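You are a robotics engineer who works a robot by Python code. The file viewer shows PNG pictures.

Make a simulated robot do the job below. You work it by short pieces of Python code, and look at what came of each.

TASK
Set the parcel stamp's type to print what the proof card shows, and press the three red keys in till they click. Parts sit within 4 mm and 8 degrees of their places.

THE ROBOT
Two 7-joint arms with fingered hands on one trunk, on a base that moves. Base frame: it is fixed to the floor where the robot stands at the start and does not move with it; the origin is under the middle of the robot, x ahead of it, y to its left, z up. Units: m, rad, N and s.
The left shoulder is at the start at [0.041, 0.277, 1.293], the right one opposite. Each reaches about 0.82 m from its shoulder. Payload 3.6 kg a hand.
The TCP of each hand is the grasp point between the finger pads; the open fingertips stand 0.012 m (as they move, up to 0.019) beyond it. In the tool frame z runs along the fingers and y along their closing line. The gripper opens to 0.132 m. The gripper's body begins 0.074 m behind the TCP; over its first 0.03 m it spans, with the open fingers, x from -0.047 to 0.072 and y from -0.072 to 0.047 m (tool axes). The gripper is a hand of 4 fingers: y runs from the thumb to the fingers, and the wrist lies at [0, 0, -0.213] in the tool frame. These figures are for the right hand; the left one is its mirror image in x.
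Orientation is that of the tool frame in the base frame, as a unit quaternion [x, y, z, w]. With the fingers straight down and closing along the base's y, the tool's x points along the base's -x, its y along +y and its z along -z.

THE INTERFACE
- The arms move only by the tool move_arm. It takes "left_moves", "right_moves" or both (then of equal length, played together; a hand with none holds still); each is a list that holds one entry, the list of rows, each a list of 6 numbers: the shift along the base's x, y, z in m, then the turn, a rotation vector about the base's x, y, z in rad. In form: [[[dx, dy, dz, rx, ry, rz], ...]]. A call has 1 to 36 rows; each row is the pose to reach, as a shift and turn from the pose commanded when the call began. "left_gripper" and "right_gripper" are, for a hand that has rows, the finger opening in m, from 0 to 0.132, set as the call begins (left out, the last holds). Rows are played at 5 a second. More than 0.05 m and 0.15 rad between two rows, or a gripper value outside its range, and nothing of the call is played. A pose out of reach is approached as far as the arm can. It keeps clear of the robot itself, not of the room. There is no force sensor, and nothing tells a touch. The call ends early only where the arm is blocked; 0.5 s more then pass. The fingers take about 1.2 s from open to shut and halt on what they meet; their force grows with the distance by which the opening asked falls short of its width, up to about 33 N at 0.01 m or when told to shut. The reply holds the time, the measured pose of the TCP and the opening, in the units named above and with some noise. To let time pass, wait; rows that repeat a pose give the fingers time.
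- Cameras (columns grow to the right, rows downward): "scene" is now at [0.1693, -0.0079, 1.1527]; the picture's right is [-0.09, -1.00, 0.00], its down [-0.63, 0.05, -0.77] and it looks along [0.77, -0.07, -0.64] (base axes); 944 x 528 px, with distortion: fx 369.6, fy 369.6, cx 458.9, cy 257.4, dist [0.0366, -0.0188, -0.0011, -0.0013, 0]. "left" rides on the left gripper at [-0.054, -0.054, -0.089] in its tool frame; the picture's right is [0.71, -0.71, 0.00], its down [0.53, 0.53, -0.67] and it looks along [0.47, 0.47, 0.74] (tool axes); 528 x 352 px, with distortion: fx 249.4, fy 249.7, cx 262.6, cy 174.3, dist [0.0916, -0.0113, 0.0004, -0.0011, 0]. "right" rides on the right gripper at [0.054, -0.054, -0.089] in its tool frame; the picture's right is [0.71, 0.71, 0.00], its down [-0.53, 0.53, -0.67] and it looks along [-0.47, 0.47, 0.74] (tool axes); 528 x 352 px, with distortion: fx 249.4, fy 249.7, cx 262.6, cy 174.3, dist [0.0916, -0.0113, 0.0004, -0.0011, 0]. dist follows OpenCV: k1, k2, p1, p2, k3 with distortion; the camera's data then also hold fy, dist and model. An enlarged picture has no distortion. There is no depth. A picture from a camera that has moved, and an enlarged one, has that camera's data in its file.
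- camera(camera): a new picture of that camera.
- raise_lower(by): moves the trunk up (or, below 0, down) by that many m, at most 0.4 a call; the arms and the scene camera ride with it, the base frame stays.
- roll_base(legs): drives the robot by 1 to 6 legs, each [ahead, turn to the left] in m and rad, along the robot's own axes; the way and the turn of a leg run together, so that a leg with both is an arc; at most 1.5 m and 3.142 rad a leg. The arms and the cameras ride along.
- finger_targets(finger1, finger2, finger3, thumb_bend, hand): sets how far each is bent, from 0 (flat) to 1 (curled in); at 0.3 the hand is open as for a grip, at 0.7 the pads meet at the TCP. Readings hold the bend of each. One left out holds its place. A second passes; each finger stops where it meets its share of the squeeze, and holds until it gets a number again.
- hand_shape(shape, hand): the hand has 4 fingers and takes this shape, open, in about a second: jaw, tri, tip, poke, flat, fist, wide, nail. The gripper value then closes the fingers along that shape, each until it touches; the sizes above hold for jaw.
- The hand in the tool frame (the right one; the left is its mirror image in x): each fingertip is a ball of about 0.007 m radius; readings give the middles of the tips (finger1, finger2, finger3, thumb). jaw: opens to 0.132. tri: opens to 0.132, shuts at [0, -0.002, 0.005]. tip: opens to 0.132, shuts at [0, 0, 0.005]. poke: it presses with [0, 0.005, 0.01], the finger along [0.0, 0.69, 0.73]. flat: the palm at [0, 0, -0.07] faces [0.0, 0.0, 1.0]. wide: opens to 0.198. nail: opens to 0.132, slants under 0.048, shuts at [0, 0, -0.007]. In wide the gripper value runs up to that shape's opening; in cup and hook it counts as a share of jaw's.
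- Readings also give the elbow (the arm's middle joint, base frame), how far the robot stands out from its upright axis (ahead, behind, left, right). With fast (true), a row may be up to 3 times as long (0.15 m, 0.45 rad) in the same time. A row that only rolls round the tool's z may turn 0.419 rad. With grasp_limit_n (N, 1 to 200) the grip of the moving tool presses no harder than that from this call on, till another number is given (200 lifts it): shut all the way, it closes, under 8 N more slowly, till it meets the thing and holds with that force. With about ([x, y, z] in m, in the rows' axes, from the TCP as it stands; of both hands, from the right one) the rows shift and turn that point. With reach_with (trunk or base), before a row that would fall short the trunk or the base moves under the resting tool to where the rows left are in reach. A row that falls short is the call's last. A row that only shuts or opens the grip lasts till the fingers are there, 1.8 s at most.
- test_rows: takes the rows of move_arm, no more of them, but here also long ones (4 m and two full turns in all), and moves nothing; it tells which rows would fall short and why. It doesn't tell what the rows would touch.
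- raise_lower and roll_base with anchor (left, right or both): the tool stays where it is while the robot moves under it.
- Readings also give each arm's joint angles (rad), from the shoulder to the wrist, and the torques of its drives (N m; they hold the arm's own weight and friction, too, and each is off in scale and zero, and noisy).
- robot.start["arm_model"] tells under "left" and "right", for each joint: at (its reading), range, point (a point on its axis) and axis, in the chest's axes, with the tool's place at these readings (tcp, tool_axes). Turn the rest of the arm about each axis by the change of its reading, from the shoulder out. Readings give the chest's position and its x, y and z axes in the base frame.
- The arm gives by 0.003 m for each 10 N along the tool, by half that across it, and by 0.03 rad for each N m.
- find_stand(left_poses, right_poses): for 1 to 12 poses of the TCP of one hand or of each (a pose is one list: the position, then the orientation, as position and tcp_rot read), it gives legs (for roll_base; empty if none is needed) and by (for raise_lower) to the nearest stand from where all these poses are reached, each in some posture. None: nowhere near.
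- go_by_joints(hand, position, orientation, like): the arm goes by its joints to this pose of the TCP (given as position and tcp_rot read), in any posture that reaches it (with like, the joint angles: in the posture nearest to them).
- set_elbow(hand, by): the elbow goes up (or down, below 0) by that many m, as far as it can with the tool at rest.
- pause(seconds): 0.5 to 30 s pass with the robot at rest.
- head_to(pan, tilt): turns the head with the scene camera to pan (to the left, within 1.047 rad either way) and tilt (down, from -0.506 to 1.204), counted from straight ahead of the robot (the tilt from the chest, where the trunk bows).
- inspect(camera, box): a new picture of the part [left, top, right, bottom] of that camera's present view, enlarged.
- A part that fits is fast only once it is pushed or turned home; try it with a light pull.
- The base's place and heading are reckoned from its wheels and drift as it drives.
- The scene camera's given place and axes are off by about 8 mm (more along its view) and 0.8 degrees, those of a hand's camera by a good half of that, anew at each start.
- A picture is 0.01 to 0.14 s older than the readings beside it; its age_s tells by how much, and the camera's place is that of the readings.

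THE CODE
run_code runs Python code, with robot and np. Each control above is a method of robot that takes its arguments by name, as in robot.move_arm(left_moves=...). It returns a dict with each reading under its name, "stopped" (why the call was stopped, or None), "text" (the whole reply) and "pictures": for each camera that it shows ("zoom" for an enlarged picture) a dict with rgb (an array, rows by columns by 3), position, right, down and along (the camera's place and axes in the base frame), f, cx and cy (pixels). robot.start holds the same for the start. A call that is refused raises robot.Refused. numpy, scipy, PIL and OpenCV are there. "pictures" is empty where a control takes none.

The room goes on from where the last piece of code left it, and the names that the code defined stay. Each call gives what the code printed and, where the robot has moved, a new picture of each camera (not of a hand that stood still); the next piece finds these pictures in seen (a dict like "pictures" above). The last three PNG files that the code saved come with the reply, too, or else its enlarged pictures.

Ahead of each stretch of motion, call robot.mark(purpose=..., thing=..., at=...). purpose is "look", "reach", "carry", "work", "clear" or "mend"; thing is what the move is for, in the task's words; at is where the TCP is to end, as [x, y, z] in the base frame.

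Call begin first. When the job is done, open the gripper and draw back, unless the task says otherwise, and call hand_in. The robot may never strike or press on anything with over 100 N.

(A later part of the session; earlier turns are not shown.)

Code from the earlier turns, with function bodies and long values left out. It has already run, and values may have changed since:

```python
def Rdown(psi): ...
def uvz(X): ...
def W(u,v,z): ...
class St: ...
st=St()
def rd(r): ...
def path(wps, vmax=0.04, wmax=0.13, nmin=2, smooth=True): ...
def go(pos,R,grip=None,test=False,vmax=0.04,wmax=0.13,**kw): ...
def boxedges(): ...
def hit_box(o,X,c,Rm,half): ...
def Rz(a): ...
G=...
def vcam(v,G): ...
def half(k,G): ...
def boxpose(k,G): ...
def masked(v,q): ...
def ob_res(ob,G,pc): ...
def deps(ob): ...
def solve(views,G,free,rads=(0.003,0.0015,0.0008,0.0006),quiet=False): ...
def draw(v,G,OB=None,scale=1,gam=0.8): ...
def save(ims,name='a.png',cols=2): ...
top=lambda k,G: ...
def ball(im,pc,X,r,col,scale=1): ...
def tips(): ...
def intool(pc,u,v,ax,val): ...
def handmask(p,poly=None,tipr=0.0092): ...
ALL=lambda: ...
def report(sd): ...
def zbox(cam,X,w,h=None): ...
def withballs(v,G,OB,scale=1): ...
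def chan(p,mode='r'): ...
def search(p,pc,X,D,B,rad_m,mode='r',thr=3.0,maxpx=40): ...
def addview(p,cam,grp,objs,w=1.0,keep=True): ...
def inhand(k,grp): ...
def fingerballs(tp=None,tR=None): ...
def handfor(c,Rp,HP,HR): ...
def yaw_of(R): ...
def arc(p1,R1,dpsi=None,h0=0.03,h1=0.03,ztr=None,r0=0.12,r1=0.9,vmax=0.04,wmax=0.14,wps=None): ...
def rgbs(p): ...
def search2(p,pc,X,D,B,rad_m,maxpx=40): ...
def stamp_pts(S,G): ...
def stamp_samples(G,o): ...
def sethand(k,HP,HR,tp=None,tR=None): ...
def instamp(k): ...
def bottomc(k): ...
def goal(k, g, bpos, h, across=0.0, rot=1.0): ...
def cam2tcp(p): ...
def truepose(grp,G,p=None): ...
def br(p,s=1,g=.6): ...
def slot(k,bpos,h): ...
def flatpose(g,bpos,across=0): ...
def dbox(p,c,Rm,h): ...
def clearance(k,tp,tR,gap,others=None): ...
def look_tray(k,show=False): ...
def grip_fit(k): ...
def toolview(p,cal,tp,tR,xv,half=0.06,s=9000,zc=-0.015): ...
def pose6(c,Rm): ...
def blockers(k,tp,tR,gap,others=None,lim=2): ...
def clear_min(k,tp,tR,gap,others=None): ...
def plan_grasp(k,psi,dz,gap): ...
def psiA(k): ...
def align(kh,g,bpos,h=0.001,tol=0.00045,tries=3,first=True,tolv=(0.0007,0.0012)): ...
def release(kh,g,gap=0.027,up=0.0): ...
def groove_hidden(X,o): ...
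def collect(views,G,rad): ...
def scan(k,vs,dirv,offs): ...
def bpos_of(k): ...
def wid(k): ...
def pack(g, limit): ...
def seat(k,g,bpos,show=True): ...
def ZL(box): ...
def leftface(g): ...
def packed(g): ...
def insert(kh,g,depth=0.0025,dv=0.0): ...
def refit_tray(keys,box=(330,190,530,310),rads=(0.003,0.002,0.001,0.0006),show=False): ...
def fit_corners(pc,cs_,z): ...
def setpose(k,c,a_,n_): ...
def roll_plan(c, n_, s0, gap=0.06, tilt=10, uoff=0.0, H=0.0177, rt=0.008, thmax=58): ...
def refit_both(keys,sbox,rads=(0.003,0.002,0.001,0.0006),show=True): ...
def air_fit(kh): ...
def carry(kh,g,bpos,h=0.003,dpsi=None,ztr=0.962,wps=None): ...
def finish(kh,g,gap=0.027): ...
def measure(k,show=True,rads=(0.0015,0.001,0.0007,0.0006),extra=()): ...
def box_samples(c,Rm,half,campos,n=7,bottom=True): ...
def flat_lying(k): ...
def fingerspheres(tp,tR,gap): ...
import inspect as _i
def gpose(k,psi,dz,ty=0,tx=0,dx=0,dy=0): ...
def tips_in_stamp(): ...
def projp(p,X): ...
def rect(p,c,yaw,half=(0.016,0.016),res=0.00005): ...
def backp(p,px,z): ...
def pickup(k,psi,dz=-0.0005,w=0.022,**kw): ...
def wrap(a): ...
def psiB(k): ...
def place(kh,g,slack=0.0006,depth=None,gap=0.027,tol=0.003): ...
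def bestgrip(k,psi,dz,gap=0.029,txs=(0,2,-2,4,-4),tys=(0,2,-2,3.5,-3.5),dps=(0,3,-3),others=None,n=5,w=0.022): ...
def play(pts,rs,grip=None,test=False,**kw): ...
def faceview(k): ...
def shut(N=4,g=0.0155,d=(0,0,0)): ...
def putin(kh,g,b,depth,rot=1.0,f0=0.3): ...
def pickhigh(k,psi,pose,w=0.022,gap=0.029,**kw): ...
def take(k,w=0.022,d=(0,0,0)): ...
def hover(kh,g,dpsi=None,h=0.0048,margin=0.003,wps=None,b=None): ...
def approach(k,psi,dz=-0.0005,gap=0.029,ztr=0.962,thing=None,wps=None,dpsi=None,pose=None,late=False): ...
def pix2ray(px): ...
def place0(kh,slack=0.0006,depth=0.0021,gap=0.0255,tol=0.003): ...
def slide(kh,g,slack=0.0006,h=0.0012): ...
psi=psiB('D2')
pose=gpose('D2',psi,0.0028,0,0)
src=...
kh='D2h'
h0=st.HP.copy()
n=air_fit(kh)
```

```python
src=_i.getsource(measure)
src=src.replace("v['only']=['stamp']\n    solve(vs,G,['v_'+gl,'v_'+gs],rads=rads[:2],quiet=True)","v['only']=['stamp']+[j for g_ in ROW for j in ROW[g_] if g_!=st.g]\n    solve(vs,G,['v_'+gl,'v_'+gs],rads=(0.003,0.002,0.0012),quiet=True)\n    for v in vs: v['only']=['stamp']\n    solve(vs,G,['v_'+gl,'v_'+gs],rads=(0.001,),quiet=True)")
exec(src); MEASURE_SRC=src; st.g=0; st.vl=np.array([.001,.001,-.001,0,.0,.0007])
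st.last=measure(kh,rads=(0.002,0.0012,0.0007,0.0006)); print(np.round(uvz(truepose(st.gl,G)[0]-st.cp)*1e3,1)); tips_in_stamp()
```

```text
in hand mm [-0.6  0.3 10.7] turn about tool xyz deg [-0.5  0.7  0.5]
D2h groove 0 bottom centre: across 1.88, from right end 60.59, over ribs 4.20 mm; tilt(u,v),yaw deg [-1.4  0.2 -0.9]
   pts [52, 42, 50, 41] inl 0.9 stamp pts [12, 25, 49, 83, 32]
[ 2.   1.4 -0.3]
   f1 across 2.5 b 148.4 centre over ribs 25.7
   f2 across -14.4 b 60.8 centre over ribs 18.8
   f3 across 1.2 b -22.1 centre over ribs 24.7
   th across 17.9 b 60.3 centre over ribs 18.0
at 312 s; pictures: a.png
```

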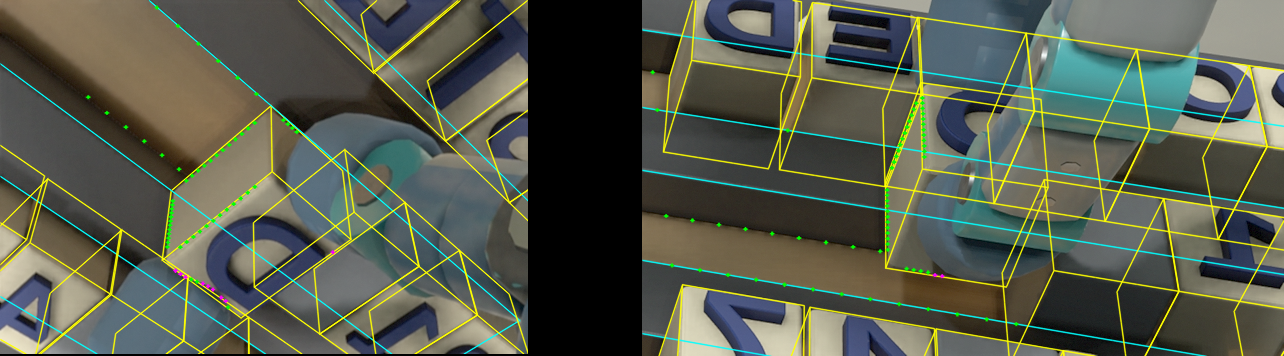

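```python
print(place0(kh,slack=0.0006))
```

```text
t 313.0 uvz [ 0.6869 -0.0148  0.9336] err mm [ 1.4  2.  -1.2] rot mrad [ 0. -2. -5.] gap 0.02 
in hand mm [-0.5  0.4 10.9] turn about tool xyz deg [-0.9  0.6  0.6]
D2h groove 0 bottom centre: across -0.53, from right end 57.29, over ribs 0.79 mm; tilt(u,v),yaw deg [ 0.1  0.6 -0.2]
   pts [52, 42, 48, 42] inl 0.92 stamp pts [10, 17, 50, 80, 29]
t 314.1 uvz [ 0.6855 -0.0153  0.9326] err mm [-0.4  1.2  0.7] rot mrad [ 0. -2. -5.] gap 0.02 
in hand mm [-0.3  0.5 10.9] turn about tool xyz deg [-0.7  1.2  0.3]
D2h groove 0 bottom centre: across -0.85, from right end 56.21, over ribs -0.54 mm; tilt(u,v),yaw deg [-0.5  0.4  0.1]
   pts [52, 36, 48, 36] inl 0.92 stamp pts [9, 21, 46, 78, 26]
CHECK before release
False
at 314 s; pictures: scene, left, a.png
```

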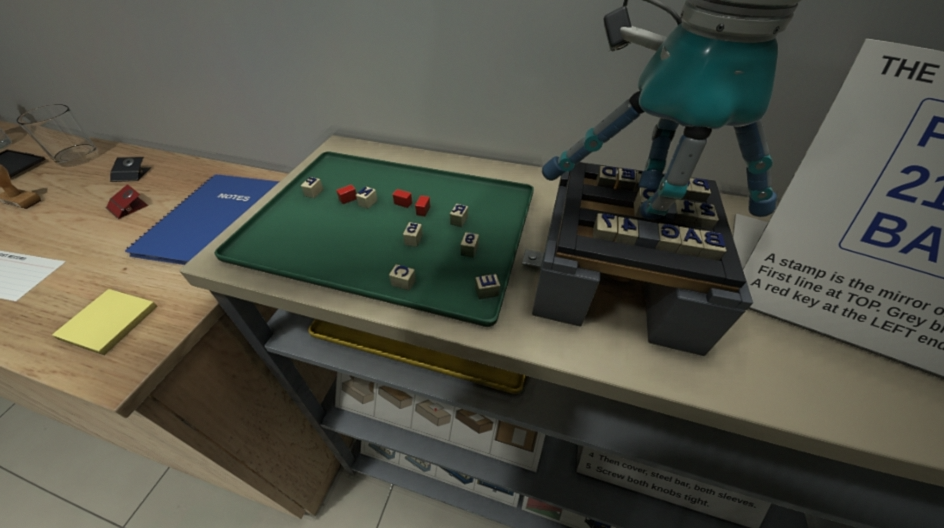

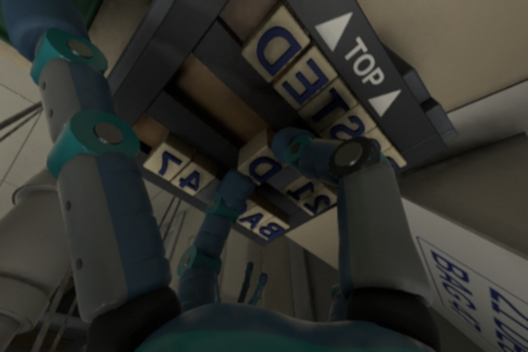

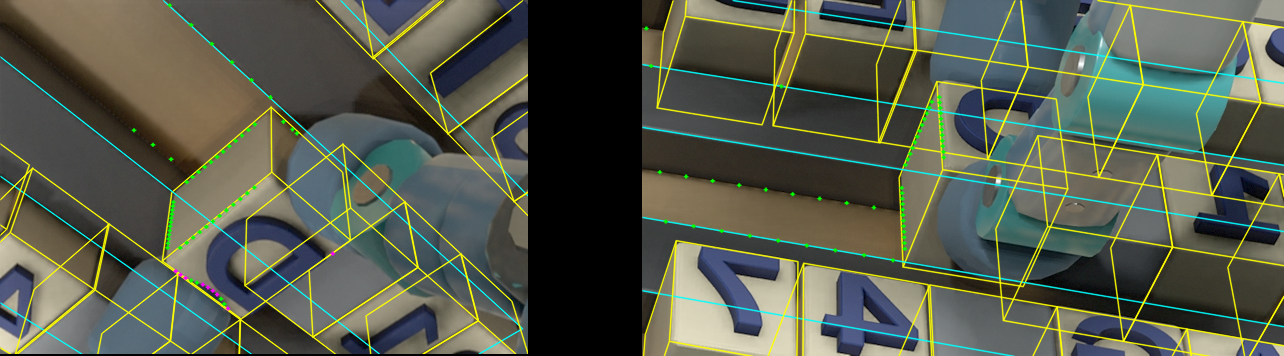

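```python
Us=Rz(G['stamp'][2])[:,0]
play([st.cp+Us*0.0008,st.cp+Us*0.0008+[0,0,-0.0011]],[st.cR]*2); st.last=measure(kh); tips_in_stamp(); print(finish(kh,0,0.0255))
```

```text
t 315.2 uvz [ 0.6852 -0.0157  0.9311] err mm [-1.4  0.8  0.3] rot mrad [ 0. -2. -5.] gap 0.02 
in hand mm [-0.3  0.1 11. ] turn about tool xyz deg [0.3 1.2 0.6]
D2h groove 0 bottom centre: across -0.56, from right end 56.52, over ribs -2.43 mm; tilt(u,v),yaw deg [-0.6 -0.6 -0.2]
   pts [47, 35, 45, 35] inl 0.92 stamp pts [8, 19, 44, 78, 26]
   f1 across -1.5 b 144.2 centre over ribs 21.5
   f2 across -17.2 b 56.5 centre over ribs 12.4
   f3 across -0.4 b -26.3 centre over ribs 16.3
   th across 15.1 b 56.5 centre over ribs 11.6
open t 316.3 0.025 [[-0.091, -0.0003, -0.0044], [-0.0007, 0.0187, 0.005], [0.0894, 0.0006, -0.0041], [0.0001, -0.019, 0.0047]]
D2z groove 0 bottom centre: across -0.43, from right end 56.40, over ribs -7.39 mm; tilt(u,v),yaw deg [-1.2 -0.7  0.8]
   pts [50, 0, 31, 0]
True
at 316 s; pictures: scene, left, a.png
```

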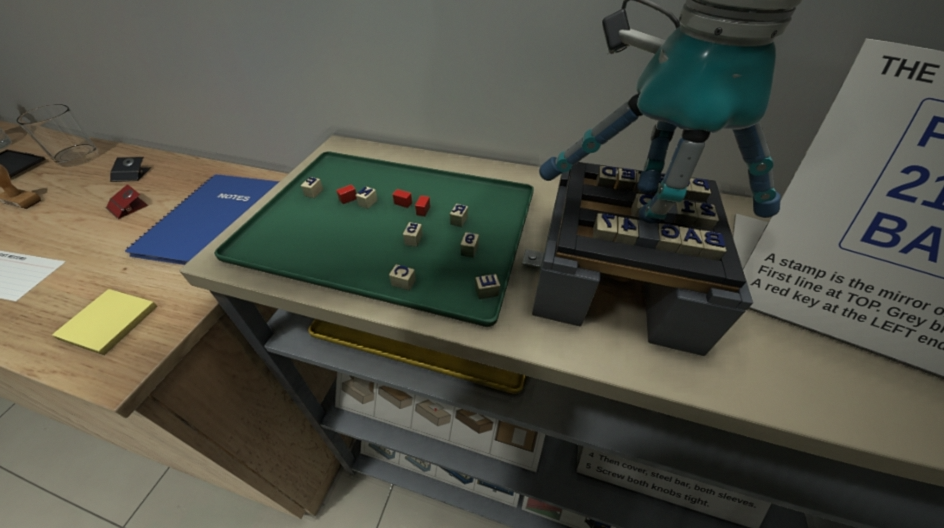

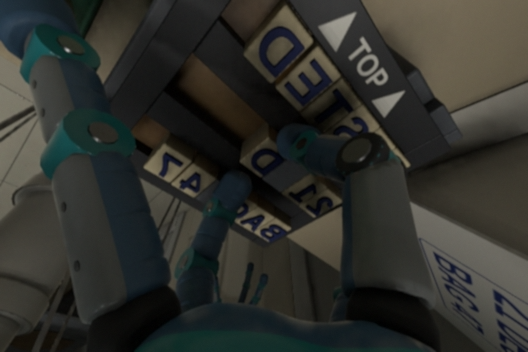

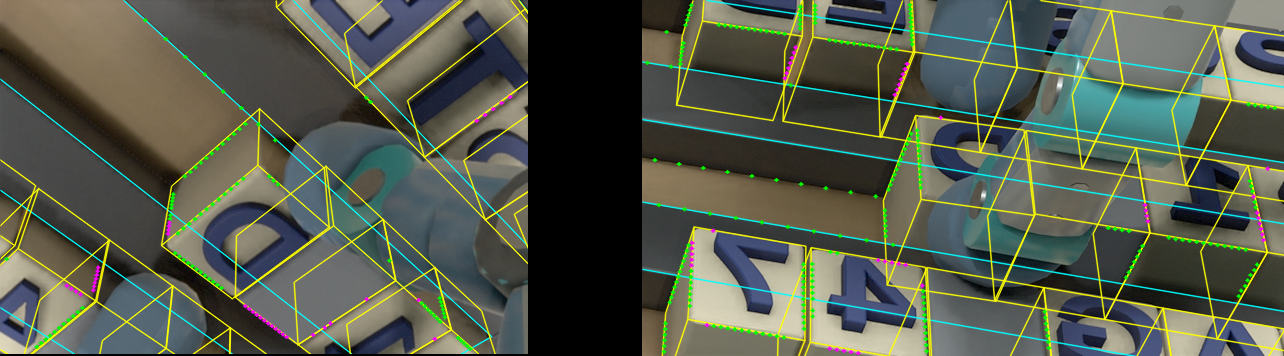

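```python
refit_tray(['E2','9','C'],box=(360,190,530,320))
psi=psiB('E2')
for tx,ty,dp in ((2.5,-2,0),(3,-2,0),(3,-2.5,0),(3,-2,2),(2.5,-1.5,1)):
    pose=gpose('E2',psi+np.radians(dp),0.0027,ty,tx); p,R=pose
    print(tx,ty,dp,clear_min('E2',*pose,0.0286)[1],clear_min('E2',*pose,0.02)[1],[np.round(uvz(p+R.apply(t)),4) for t in ([0,0.021,0.005],[0,-0.021,0.005])])
```

```text
n 173 median |r| 0.37 inl 0.99
E2 [0.6233 0.113  0.835 ] -62.2 [0. 0. 1.]
9 [0.6791 0.147  0.835 ] 1.2 [0. 0. 1.]
C [0.6112 0.202  0.835 ] 86.5 [0. 0. 1.]
2.5 -2 0 ['pinch-stamp 2.5', 'side-R 13.0', 'side-floor 13.0'] ['side-9 1.1', 'side-floor 5.9', 'pinch-stamp 6.0'] [array([0.6136, 0.1315, 0.8404]), array([0.6332, 0.0944, 0.8422])]
3 -2 0 ['pinch-stamp 2.9', 'side-R 13.0', 'side-floor 13.0'] ['side-9 1.1', 'side-floor 5.9', 'pinch-stamp 6.5'] [array([0.6136, 0.1315, 0.8402]), array([0.6332, 0.0944, 0.8424])]
3 -2.5 0 ['pinch-stamp 2.7', 'side-floor 12.2', 'side-9 13.6'] ['side-9 1.6', 'side-floor 5.2', 'pinch-stamp 6.2'] [array([0.6136, 0.1315, 0.8402]), array([0.6332, 0.0944, 0.8424])]
3 -2 2 ['pinch-stamp 3.5', 'side-9 12.5', 'side-R 12.7'] ['side-9 0.4', 'side-floor 5.9', 'pinch-stamp 7.0'] [array([0.613 , 0.1312, 0.8402]), array([0.6338, 0.0948, 0.8424])]
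2.5 -1.5 1 ['pinch-stamp 3.0', 'side-R 12.1', 'side-9 12.3'] ['side-9 0.2', 'pinch-stamp 6.5', 'side-floor 6.6'] [array([0.6133, 0.1314, 0.8404]), array([0.6335, 0.0946, 0.8422])]
at 316 s; pictures: 1072_zoom.png
```

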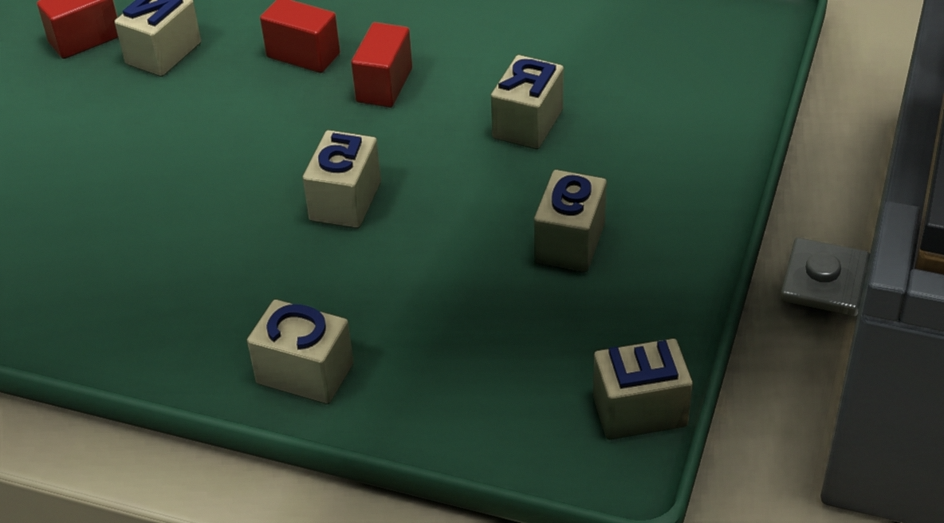

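```python
pose=gpose('E2',psi,0.0021,-2.5,2.4); print(clear_min('E2',*pose,0.0286)[1],clear_min('E2',*pose,0.02)[1])
p,R=pose; pts,rs=arc(p+[0,0,0.02],R,ztr=0.962,dpsi=psi-yaw_of(st.cR))
print('way in',np.round([clear_min('E2',a,b,0.0255)[0]*1e3 for a,b in zip(pts,rs)],0))
r=approach('E2',psi,pose=pose,gap=0.0287,late=True); print(r['left_fingertips'])
a=ZL([170,60,370,193]); b=zbox('scene',top('E2',G)+[0,0,0.015],150)
save([br(a,1.4),br(b,0.9)],'a.png')
```

```text
['pinch-stamp 2.3', 'side-floor 11.6', 'side-9 13.2'] ['side-9 1.2', 'side-floor 4.6', 'pinch-stamp 5.6']
way in [15. 32. 36. 36. 37. 40. 48. 41. 23. 11.  5.  4.]
t 319.3 uvz [0.621  0.1138 0.8669] err mm [-2.1  0.7  1.2] rot mrad [-4.  6. -1.] gap 0.0251 
n 160 median |r| 0.57 inl 0.83
true-reading mm [ 1.  -0.4 -0.6] piece top in tool [-0.2 -0.1 22.8]
t 320.3 uvz [0.6211 0.1132 0.8449] err mm [-2.9  0.4 -0.3] rot mrad [-4.  6. -1.] gap 0.0274 
n 129 median |r| 0.56 inl 0.86
true-reading mm [ 1.6 -0.6  0.8] piece top in tool [-0.7  0.1  2.1]
   off the plan (tool) mm [ 0.6 -0.2 -0. ]
[[-0.096, -0.0001, -0.01], [0.0001, 0.0209, 0.0051], [0.096, -0.0007, -0.0103], [-0.0003, -0.0207, 0.0057]]
at 320 s; pictures: scene, left, a.png
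```

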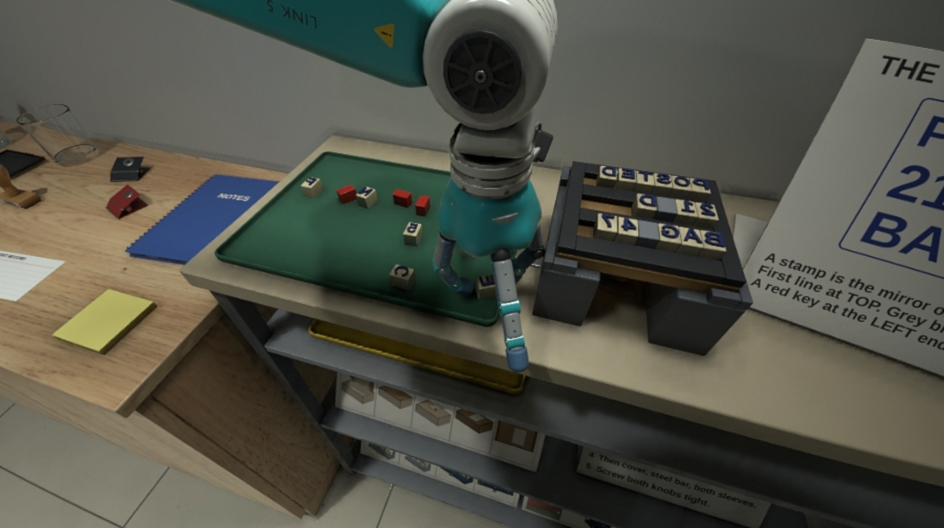

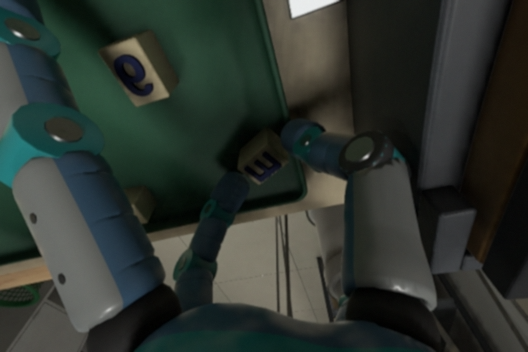

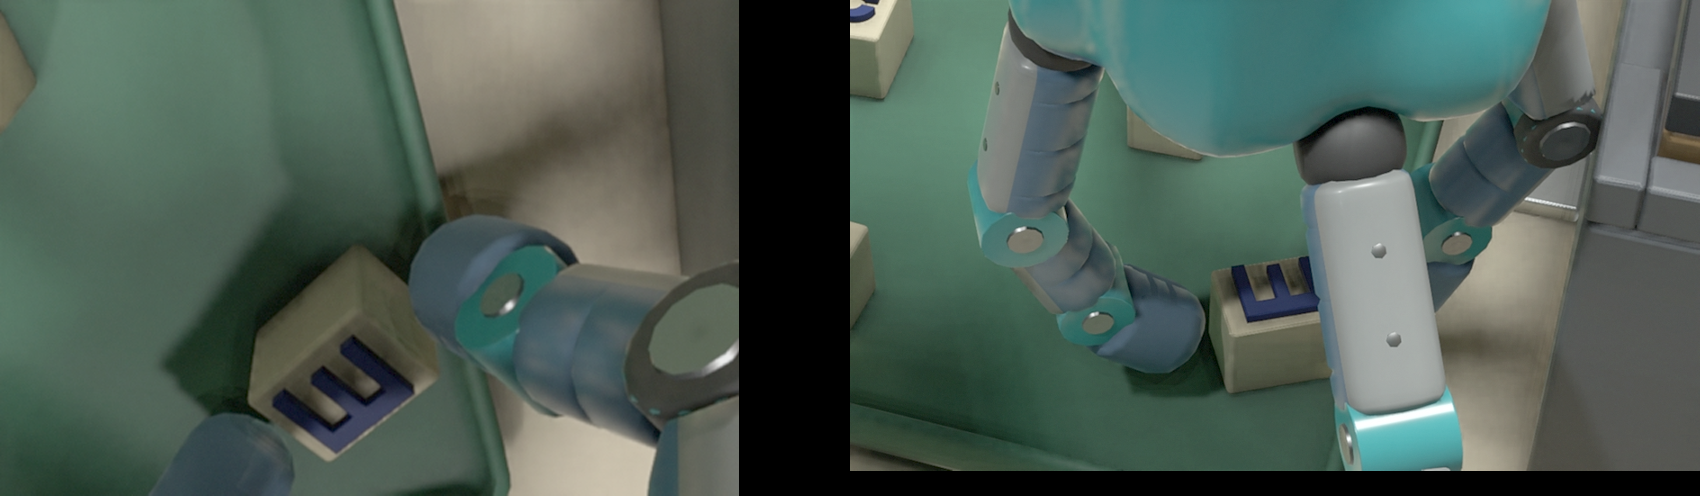

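```python
kh=take('E2')
c,Rp=slot(0,0.076,0.0048); p1,R1=handfor(c,Rp,st.HP,st.HR); pts,rs=arc(p1,R1,ztr=0.962,vmax=0.028,wmax=0.12)
print(uvz(R1.apply([0,0,1])),[uvz(p1+R1.apply(t)) for t in st.r['left_fingertips']])
print('way out',[(round(a[2],3),clear_min('E2',a,b,0.02)[1][0]) for a,b in zip(pts,rs)])
```

```text
shut t 322.4 gap 0.0189 [[-0.0833, 0.0, 0.0002], [0.0, 0.0162, 0.005], [0.0834, 0.0, 0.0009], [0.0008, -0.0151, 0.0047]]
n 173 median |r| 0.6 inl 0.91
in hand mm [-0.8  0.6  9.5] turn about tool xyz deg [-1.9 -0.1  0.7]
t 323.3 uvz [0.6231 0.1144 0.8544] err mm [-0.9  1.6 -0.8] rot mrad [-4.  6. -1.] gap 0.0189 
in hand mm [-0.9  0.6  9.4] turn about tool xyz deg [-0.5 -0.4 -0. ]
   pts [49, 45, 18]
   tips [[-0.0833, 0.0, 0.0002], [0.0, 0.0162, 0.005], [0.0834, 0.0, 0.0009], [0.0008, -0.0151, 0.0047]]
[ 0.0088 -0.0066 -0.9999] [array([0.6889, 0.0867, 0.9357]), array([0.6718, 0.0035, 0.9313]), array([ 0.687 , -0.08  ,  0.9361]), array([0.703 , 0.0024, 0.9319])]
way out [(np.float64(0.865), 'pinch-stamp 5.8'), (np.float64(0.883), 'pinch-stamp 10.8'), (np.float64(0.909), 'pinch-stamp 19.9'), (np.float64(0.933), 'pinch-stamp 32.4'), (np.float64(0.953), 'pinch-stamp 46.4'), (np.float64(0.961), 'pinch-stamp 48.9'), (np.float64(0.962), 'pinch-stamp 41.5'), (np.float64(0.962), 'pinch-stamp 37.0'), (np.float64(0.962), 'pinch-stamp 35.8'), (np.float64(0.962), 'pinch-stamp 35.9'), (np.float64(0.961), 'pinch-stamp 34.5'), (np.float64(0.946), 'pinch-stamp 20.1'), (np.float64(0.936), 'pinch-stamp 10.4')]
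at 323 s; pictures: scene, left, a.png
```

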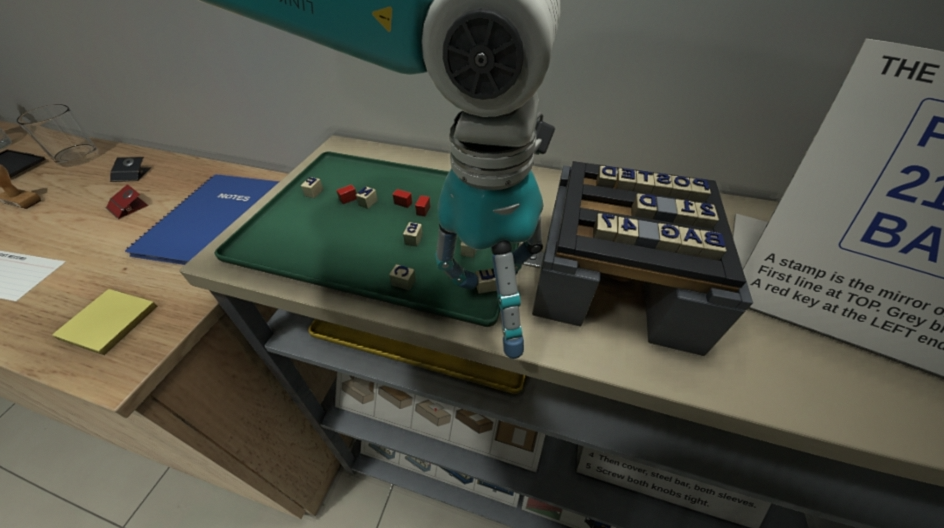

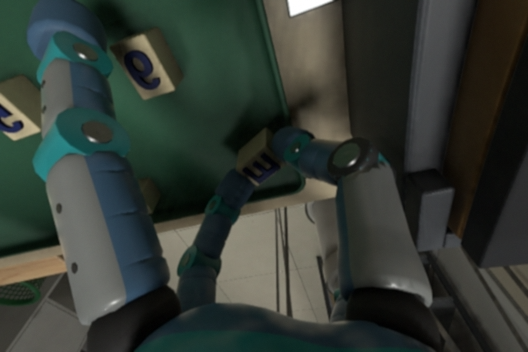

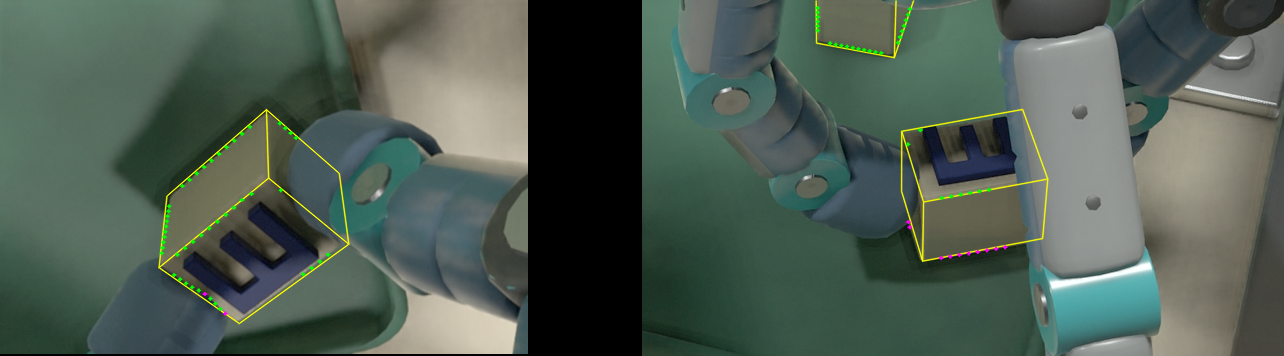

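```python
hover(kh,0,margin=0.003); tips_in_stamp()
```

```text
t 326.3 uvz [0.6876 0.0037 0.9361] err mm [-0.3  0.8 -0.4] rot mrad [-1. -3. -7.] gap 0.0186 
   gap 0.0186 [[-0.0833, 0.0, 0.0002], [0.0, 0.0162, 0.005], [0.0834, 0.0, 0.0009], [0.0008, -0.0151, 0.0047]] q7 1.318
in hand mm [-1.1  0.1 10.5] turn about tool xyz deg [0.2 2.  0.3]
E2h groove 0 bottom centre: across 1.26, from right end 76.75, over ribs 4.75 mm; tilt(u,v),yaw deg [-2.4 -0.8 -0.8]
   pts [54, 24, 50, 23] inl 0.85 stamp pts [15, 32, 52, 70, 36]
   true-cmd [0.6 1.4 1. ]
   f1 across 1.9 b 159.4 centre over ribs 23.0
   f2 across -15.0 b 76.2 centre over ribs 18.7
   f3 across 0.4 b -7.3 centre over ribs 23.5
   th across 16.3 b 75.1 centre over ribs 19.3
at 326 s; pictures: scene, left, a.png
```

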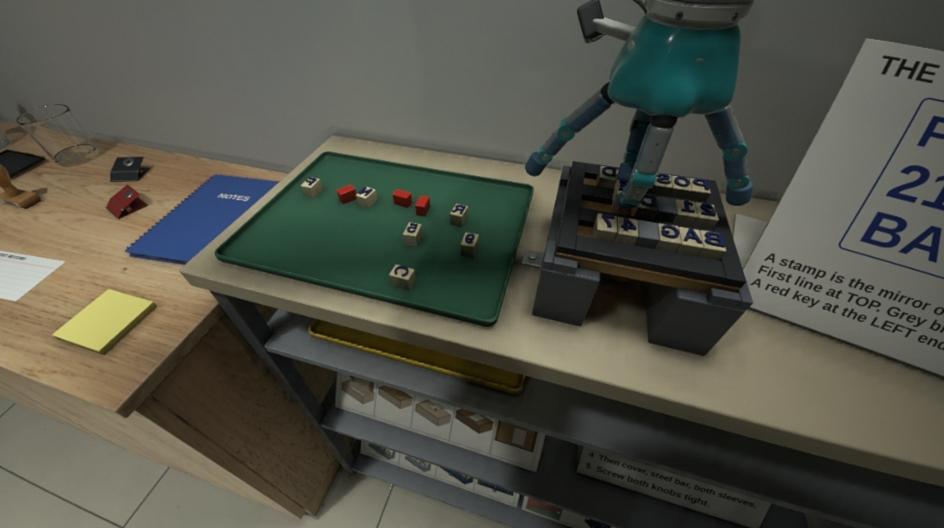

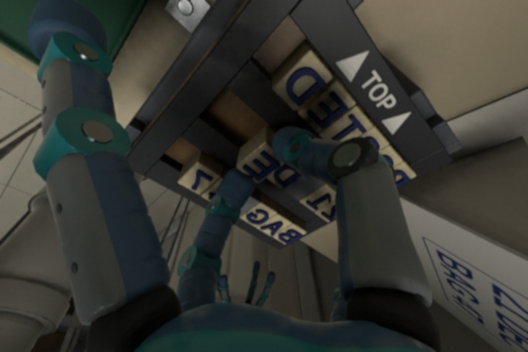

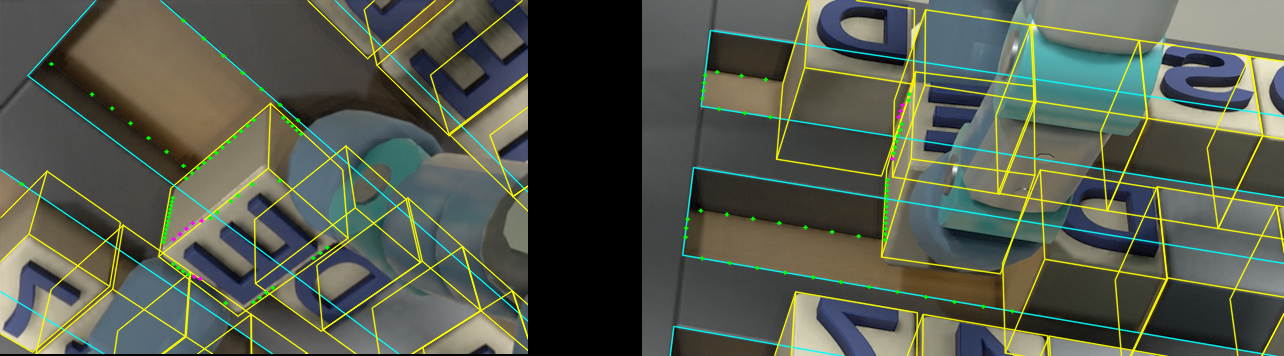

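```python
print(place0(kh,slack=0.0006,depth=0.0025))
```

```text
t 326.9 uvz [0.6867 0.0008 0.9335] err mm [-0.   2.2  0.2] rot mrad [-6. -3.  0.] gap 0.0182 
in hand mm [-1.4  0.2 11.4] turn about tool xyz deg [0.8 2.2 0.4]
E2h groove 0 bottom centre: across -0.33, from right end 73.98, over ribs -1.04 mm; tilt(u,v),yaw deg [-1.  -0.9 -0. ]
   pts [47, 37, 45, 37] inl 0.95 stamp pts [13, 30, 51, 73, 37]
CHECK before insert
False
at 327 s; pictures: scene, left, a.png
```

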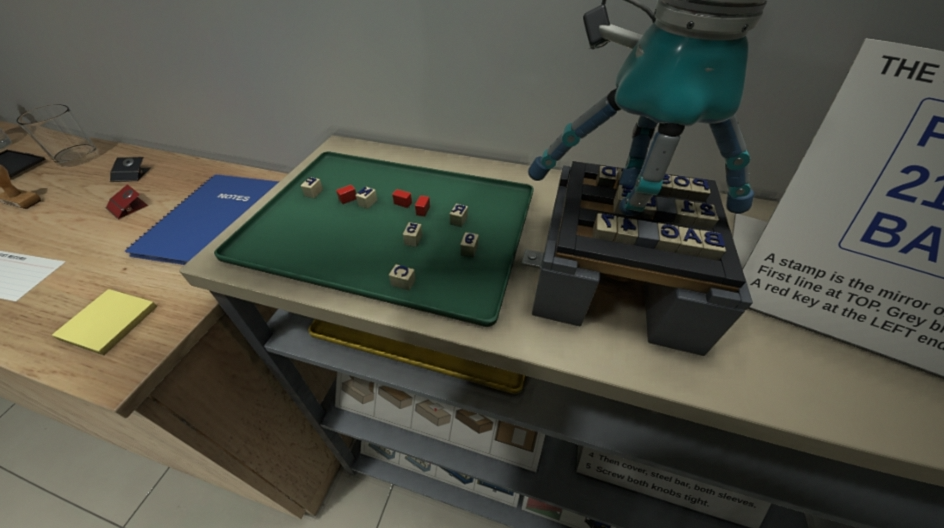

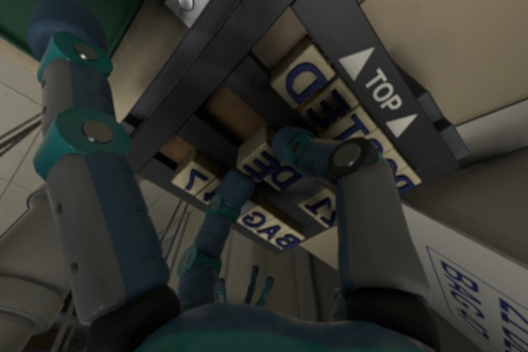

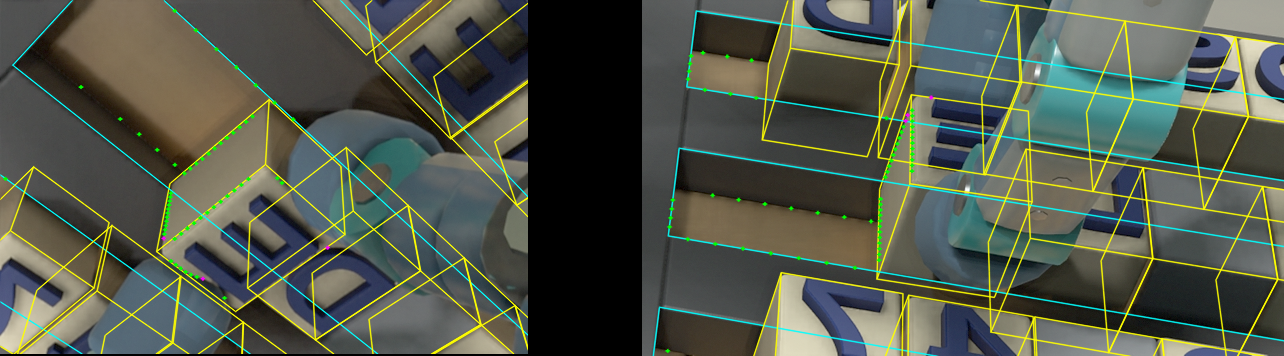

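```python
print(finish(kh,0,0.0255))
```

```text
t 327.5 uvz [ 0.6855 -0.0012  0.9323] err mm [-1.5  0.2  0.5] rot mrad [-3. -2. -3.] gap 0.0181 
in hand mm [-1.5  0.2 11.7] turn about tool xyz deg [ 1.4  0.8 -0. ]
E2h groove 0 bottom centre: across -0.55, from right end 72.79, over ribs -2.59 mm; tilt(u,v),yaw deg [ 0.4 -1.5  0.4]
   pts [46, 36, 44, 35] inl 0.96 stamp pts [9, 36, 48, 73, 37]
open t 328.8 0.0241 [[-0.0959, -0.0003, -0.0077], [0.0002, 0.019, 0.0047], [0.0935, 0.0002, -0.0082], [-0.0006, -0.0183, 0.006]]
E2z groove 0 bottom centre: across -0.39, from right end 71.93, over ribs -7.66 mm; tilt(u,v),yaw deg [-1.  -0.3  0.3]
   pts [53, 0, 31, 0]
True
at 329 s; pictures: scene, left, a.png
```

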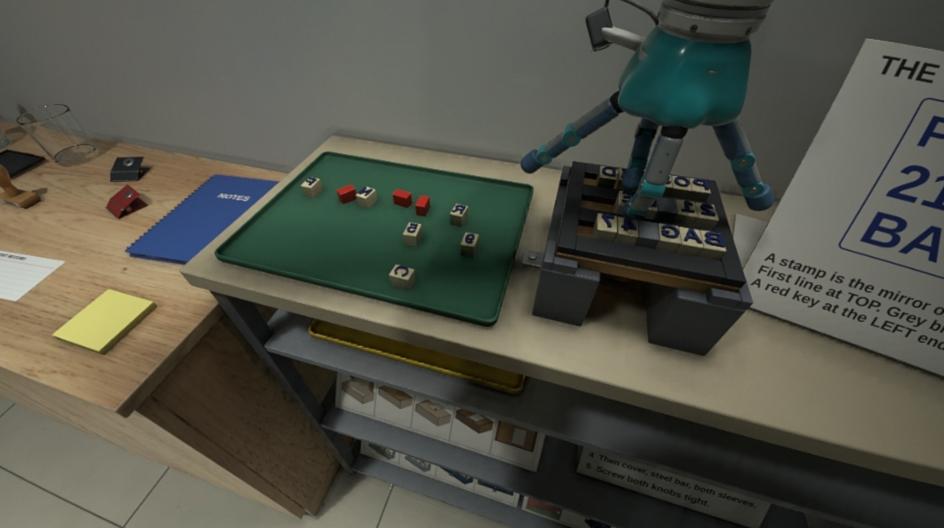

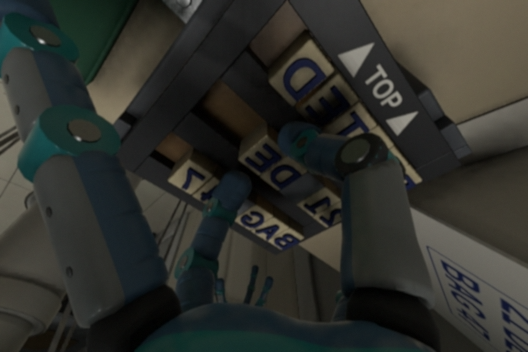

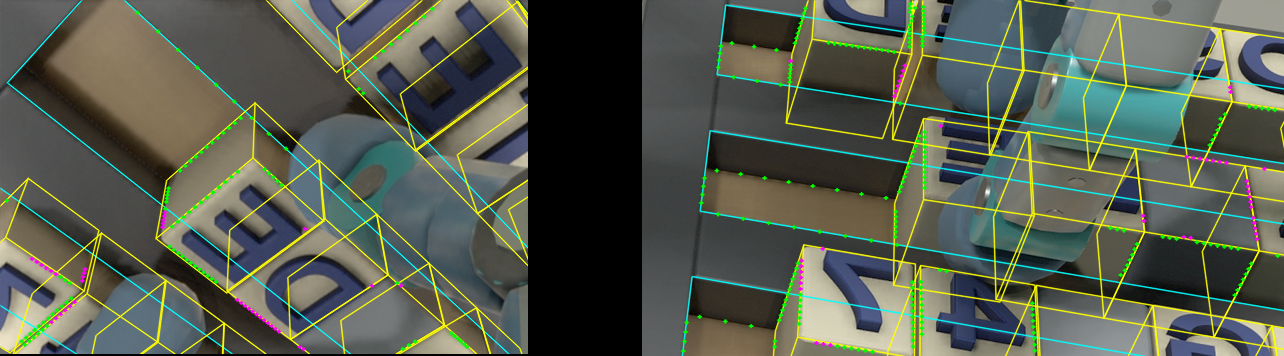

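```python
psi=psiA('C'); pose=gpose('C',psi,0.0019,-3.2,0); print(clear_min('C',*pose,0.029)[1],clear_min('C',*pose,0.02)[1])
kh=pickhigh('C',psi,pose,late=True); hover(kh,0,margin=0.003); tips_in_stamp()
```

```text
['side-floor 10.3', 'side-5 16.6', 'side-R 17.1'] ['side-floor 3.4', 'side-5 6.7', 'side-R 20.7']
t 332.8 uvz [0.6097 0.2035 0.8679] err mm [-1.4  1.4  2.4] rot mrad [1. 0. 1.] gap 0.0241 
n 120 median |r| 0.61 inl 0.94
true-reading mm [ 0.2 -0.3 -1.7] piece top in tool [-0.2 -1.1 22.6]
t 333.9 uvz [0.6106 0.2041 0.8456] err mm [-1.3  2.9  0.6] rot mrad [1. 0. 1.] gap 0.0276 
n 91 median |r| 0.46 inl 0.82
true-reading mm [ 0.9 -2.  -0.1] piece top in tool [ 0.3 -0.1  1.9]
   off the plan (tool) mm [-0.5  0.1  0. ]
shut t 336.0 gap 0.0164 [[-0.0885, 0.0001, -0.0015], [0.0007, 0.017, 0.0047], [0.0827, -0.0006, -0.0003], [-0.0007, -0.0148, 0.0059]]
n 166 median |r| 0.44 inl 0.87
in hand mm [1.  0.9 9.4] turn about tool xyz deg [-0.3  2.2  0.3]
t 336.8 uvz [0.6128 0.2037 0.8562] err mm [0.9 2.5 1.2] rot mrad [1. 0. 1.] gap 0.0164 
in hand mm [0.9 0.8 9.4] turn about tool xyz deg [-0.2  1.9  0.4]
   pts [48, 47, 40]
   tips [[-0.0885, 0.0001, -0.0015], [0.0007, 0.017, 0.0047], [0.0827, -0.0006, -0.0003], [-0.0007, -0.0148, 0.0059]]
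t 340.5 uvz [0.6856 0.0169 0.9373] err mm [-1.2 -1.7  0.8] rot mrad [-2.  0. -4.] gap 0.0164 
   gap 0.0164 [[-0.0885, 0.0001, -0.0015], [0.0007, 0.017, 0.0047], [0.0827, -0.0006, -0.0003], [-0.0007, -0.0148, 0.0059]] q7 -1.77
in hand mm [0.9 0.9 9.5] turn about tool xyz deg [-0.8  2.3  0.6]
Ch groove 0 bottom centre: across 0.81, from right end 89.28, over ribs 3.94 mm; tilt(u,v),yaw deg [ 0.1 -0.7 -0.6]
   pts [44, 41, 44, 40] inl 0.9 stamp pts [8, 23, 38, 53, 27]
   true-cmd [ 0.6 -1.7 -0.8]
   f1 across -0.1 b 0.4 centre over ribs 26.9
   f2 across 16.8 b 89.3 centre over ribs 17.3
   f3 across -0.7 b 171.4 centre over ribs 19.2
   th across -15.0 b 87.8 centre over ribs 16.2
at 340 s; pictures: scene, left, a.png
```

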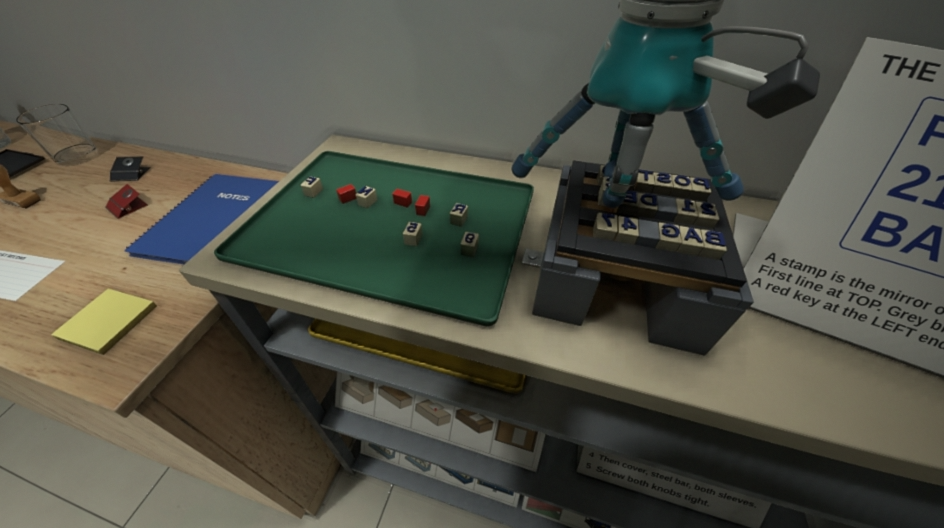

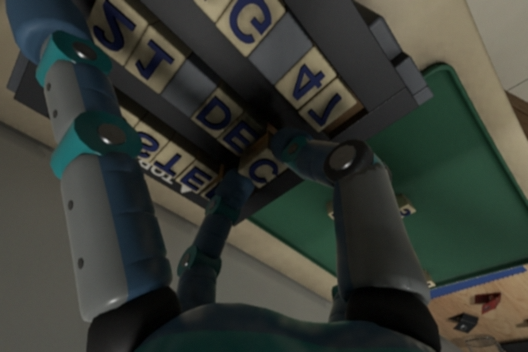

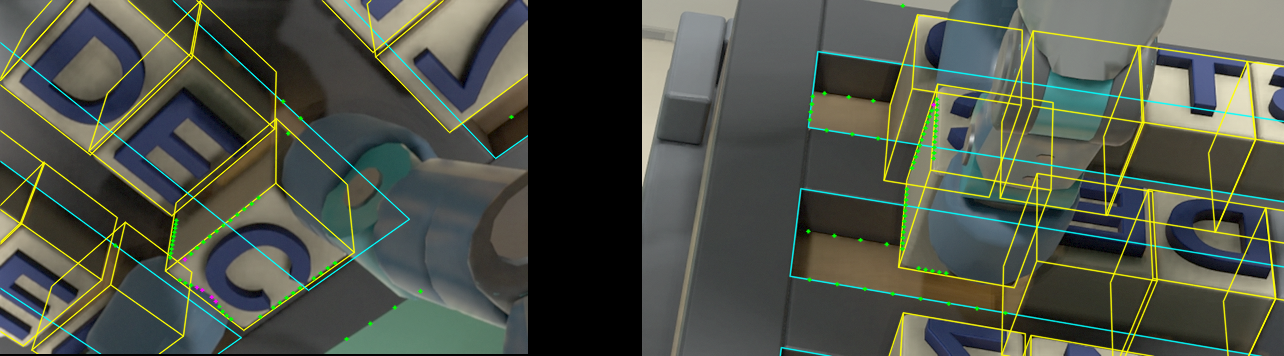

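```python
p,R=goal(kh,0,0.089,-0.002,across=0.0002,rot=0.5); p0=st.cp.copy(); lat=(p-p0)*[1,1,0]; dz=np.array([0,0,p[2]-p0[2]])
play([p0+lat+dz*f for f in (0.3,0.65,1.0)],[R]*3); st.last=measure(kh); tips_in_stamp(); print(finish(kh,0,0.0255))
```

```text
t 341.3 uvz [0.6846 0.0179 0.931 ] err mm [-1.7 -0.5  0.5] rot mrad [-1. -6. -2.] gap 0.0158 
in hand mm [1.  1.  9.5] turn about tool xyz deg [-0.8  2.4  0.8]
Ch groove 0 bottom centre: across -0.36, from right end 90.42, over ribs -0.99 mm; tilt(u,v),yaw deg [ 0.3 -0.7 -0.2]
   pts [39, 36, 39, 35] inl 0.86 stamp pts [6, 16, 35, 49, 26]
   f1 across -0.2 b 3.4 centre over ribs 21.9
   f2 across 15.7 b 90.2 centre over ribs 11.4
   f3 across -2.9 b 172.4 centre over ribs 14.3
   th across -15.7 b 89.4 centre over ribs 11.3
t 341.8 uvz [0.6864 0.0176 0.9291] err mm [-0.1 -0.8  0.1] rot mrad [-1. -6. -2.] gap 0.0157 
in hand mm [0.9 1.1 9.6] turn about tool xyz deg [-0.5  2.2  0.8]
Ch groove 0 bottom centre: across -0.14, from right end 90.38, over ribs -2.02 mm; tilt(u,v),yaw deg [ 0.1 -0.4 -0.2]
   pts [38, 36, 36, 35] inl 0.88 stamp pts [6, 16, 37, 46, 26]
open t 343.1 0.0246 [[-0.0926, -0.0003, -0.0057], [0.0002, 0.0195, 0.0056], [0.0949, 0.0004, -0.0083], [-0.0001, -0.0193, 0.0047]]
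Cz groove 0 bottom centre: across 0.30, from right end 89.40, over ribs -6.67 mm; tilt(u,v),yaw deg [-0.1 -1.3 -0.5]
   pts [40, 0, 22, 0]
True
at 343 s; pictures: scene, left, a.png
```

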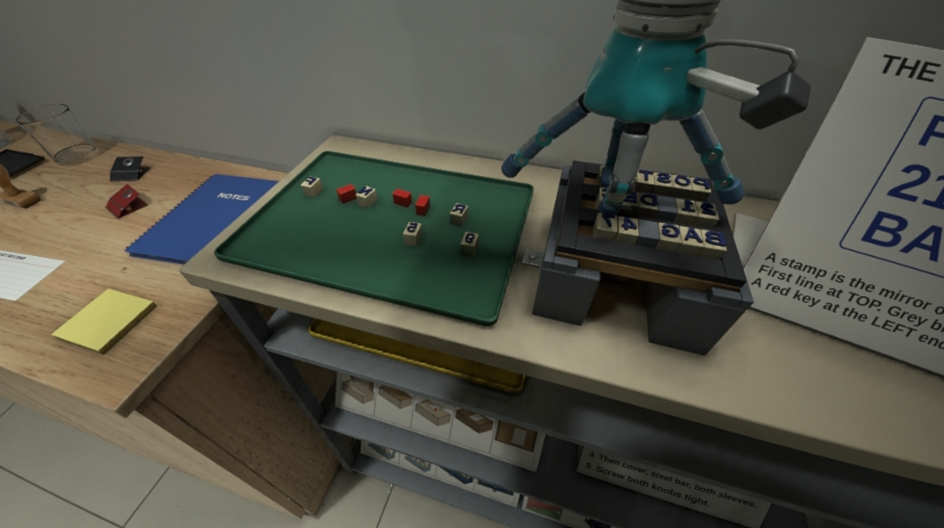

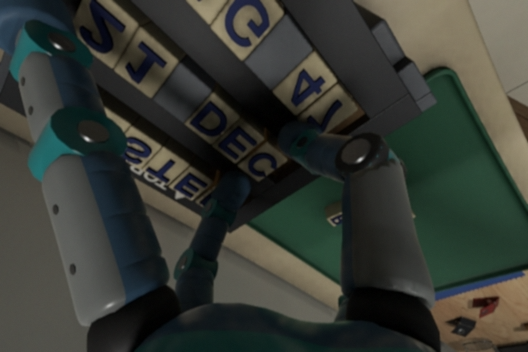

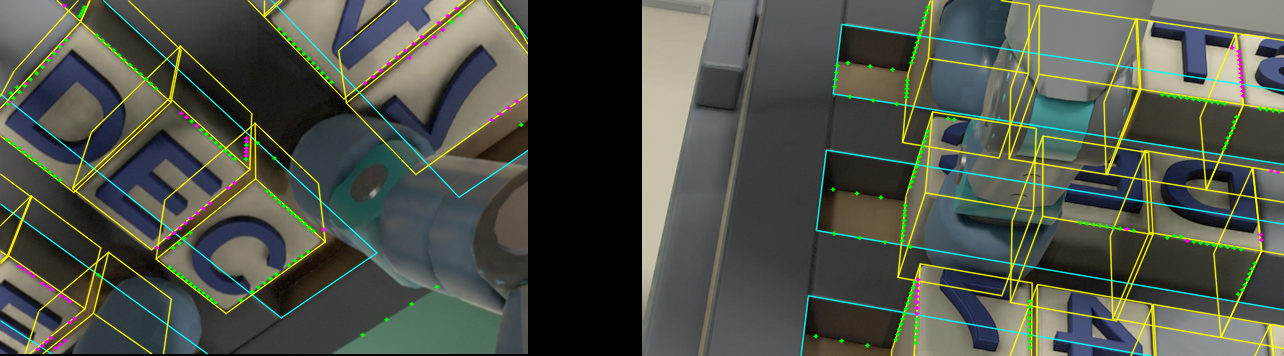

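```python
refit_tray(['K1','K2','K3','N'],box=(300,160,480,260))
a=zbox('scene',(top('K2',G)+top('K3',G))/2,60); b=zbox('scene',top('K1',G),60); save([br(a),br(b)],'b.png')
print(G['dim'],G['sdim'])
for ty in (3,4,4.5):
  for dp in (0,-4,4):
    p,R=gpose('K3',psiA('K3')+np.radians(dp),0.0012,ty,0); print(ty,dp,clear_min('K3',p,R,0.029)[1],clear_min('K3',p,R,0.02)[1])
```

```text
n 296 median |r| 0.7 inl 0.77
K1 [0.7284 0.3299 0.835 ] -39.2 [0. 0. 1.]
K2 [0.7401 0.2555 0.835 ] 79.5 [0. 0. 1.]
K3 [0.7325 0.224  0.835 ] 2.2 [0. 0. 1.]
N [0.7292 0.3013 0.835 ] -10.9 [0. 0. 1.]
[0.022  0.0161 0.0171 0.0127] [0.1119 0.0227 0.0399 0.0075 0.0696 0.0696]
3 0 ['pinch-5 6.7', 'side-N 7.6', 'side-K1 8.0'] ['side-N -2.5', 'side-floor 3.0', 'side-K1 6.6']
3 -4 ['pinch-5 6.8', 'side-K1 7.9', 'side-N 8.2'] ['side-N -2.5', 'side-floor 3.0', 'side-K1 6.3']
3 4 ['pinch-5 6.8', 'side-N 6.9', 'side-K1 9.6'] ['side-N -2.5', 'side-floor 3.0', 'side-K1 9.0']
4 0 ['pinch-5 6.7', 'side-floor 8.3', 'side-N 8.9'] ['side-N -1.1', 'side-floor 1.6', 'side-K1 7.6']
4 -4 ['pinch-5 6.8', 'side-floor 8.3', 'side-N 9.4'] ['side-N -1.1', 'side-floor 1.6', 'side-K1 7.3']
4 4 ['pinch-5 6.8', 'side-floor 8.3', 'side-N 8.3'] ['side-N -1.1', 'side-floor 1.6', 'side-K1 9.9']
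4.5 0 ['pinch-5 6.7', 'side-floor 7.5', 'side-N 9.5'] ['side-N -0.4', 'side-floor 0.8', 'side-K1 8.1']
4.5 -4 ['pinch-5 6.8', 'side-floor 7.5', 'side-N 10.1'] ['side-N -0.4', 'side-floor 0.8', 'side-K1 7.8']
4.5 4 ['pinch-5 6.8', 'side-floor 7.5', 'side-N 9.0'] ['side-N -0.4', 'side-floor 0.8', 'pinch-K2 10.1']
at 343 s; pictures: b.png
```

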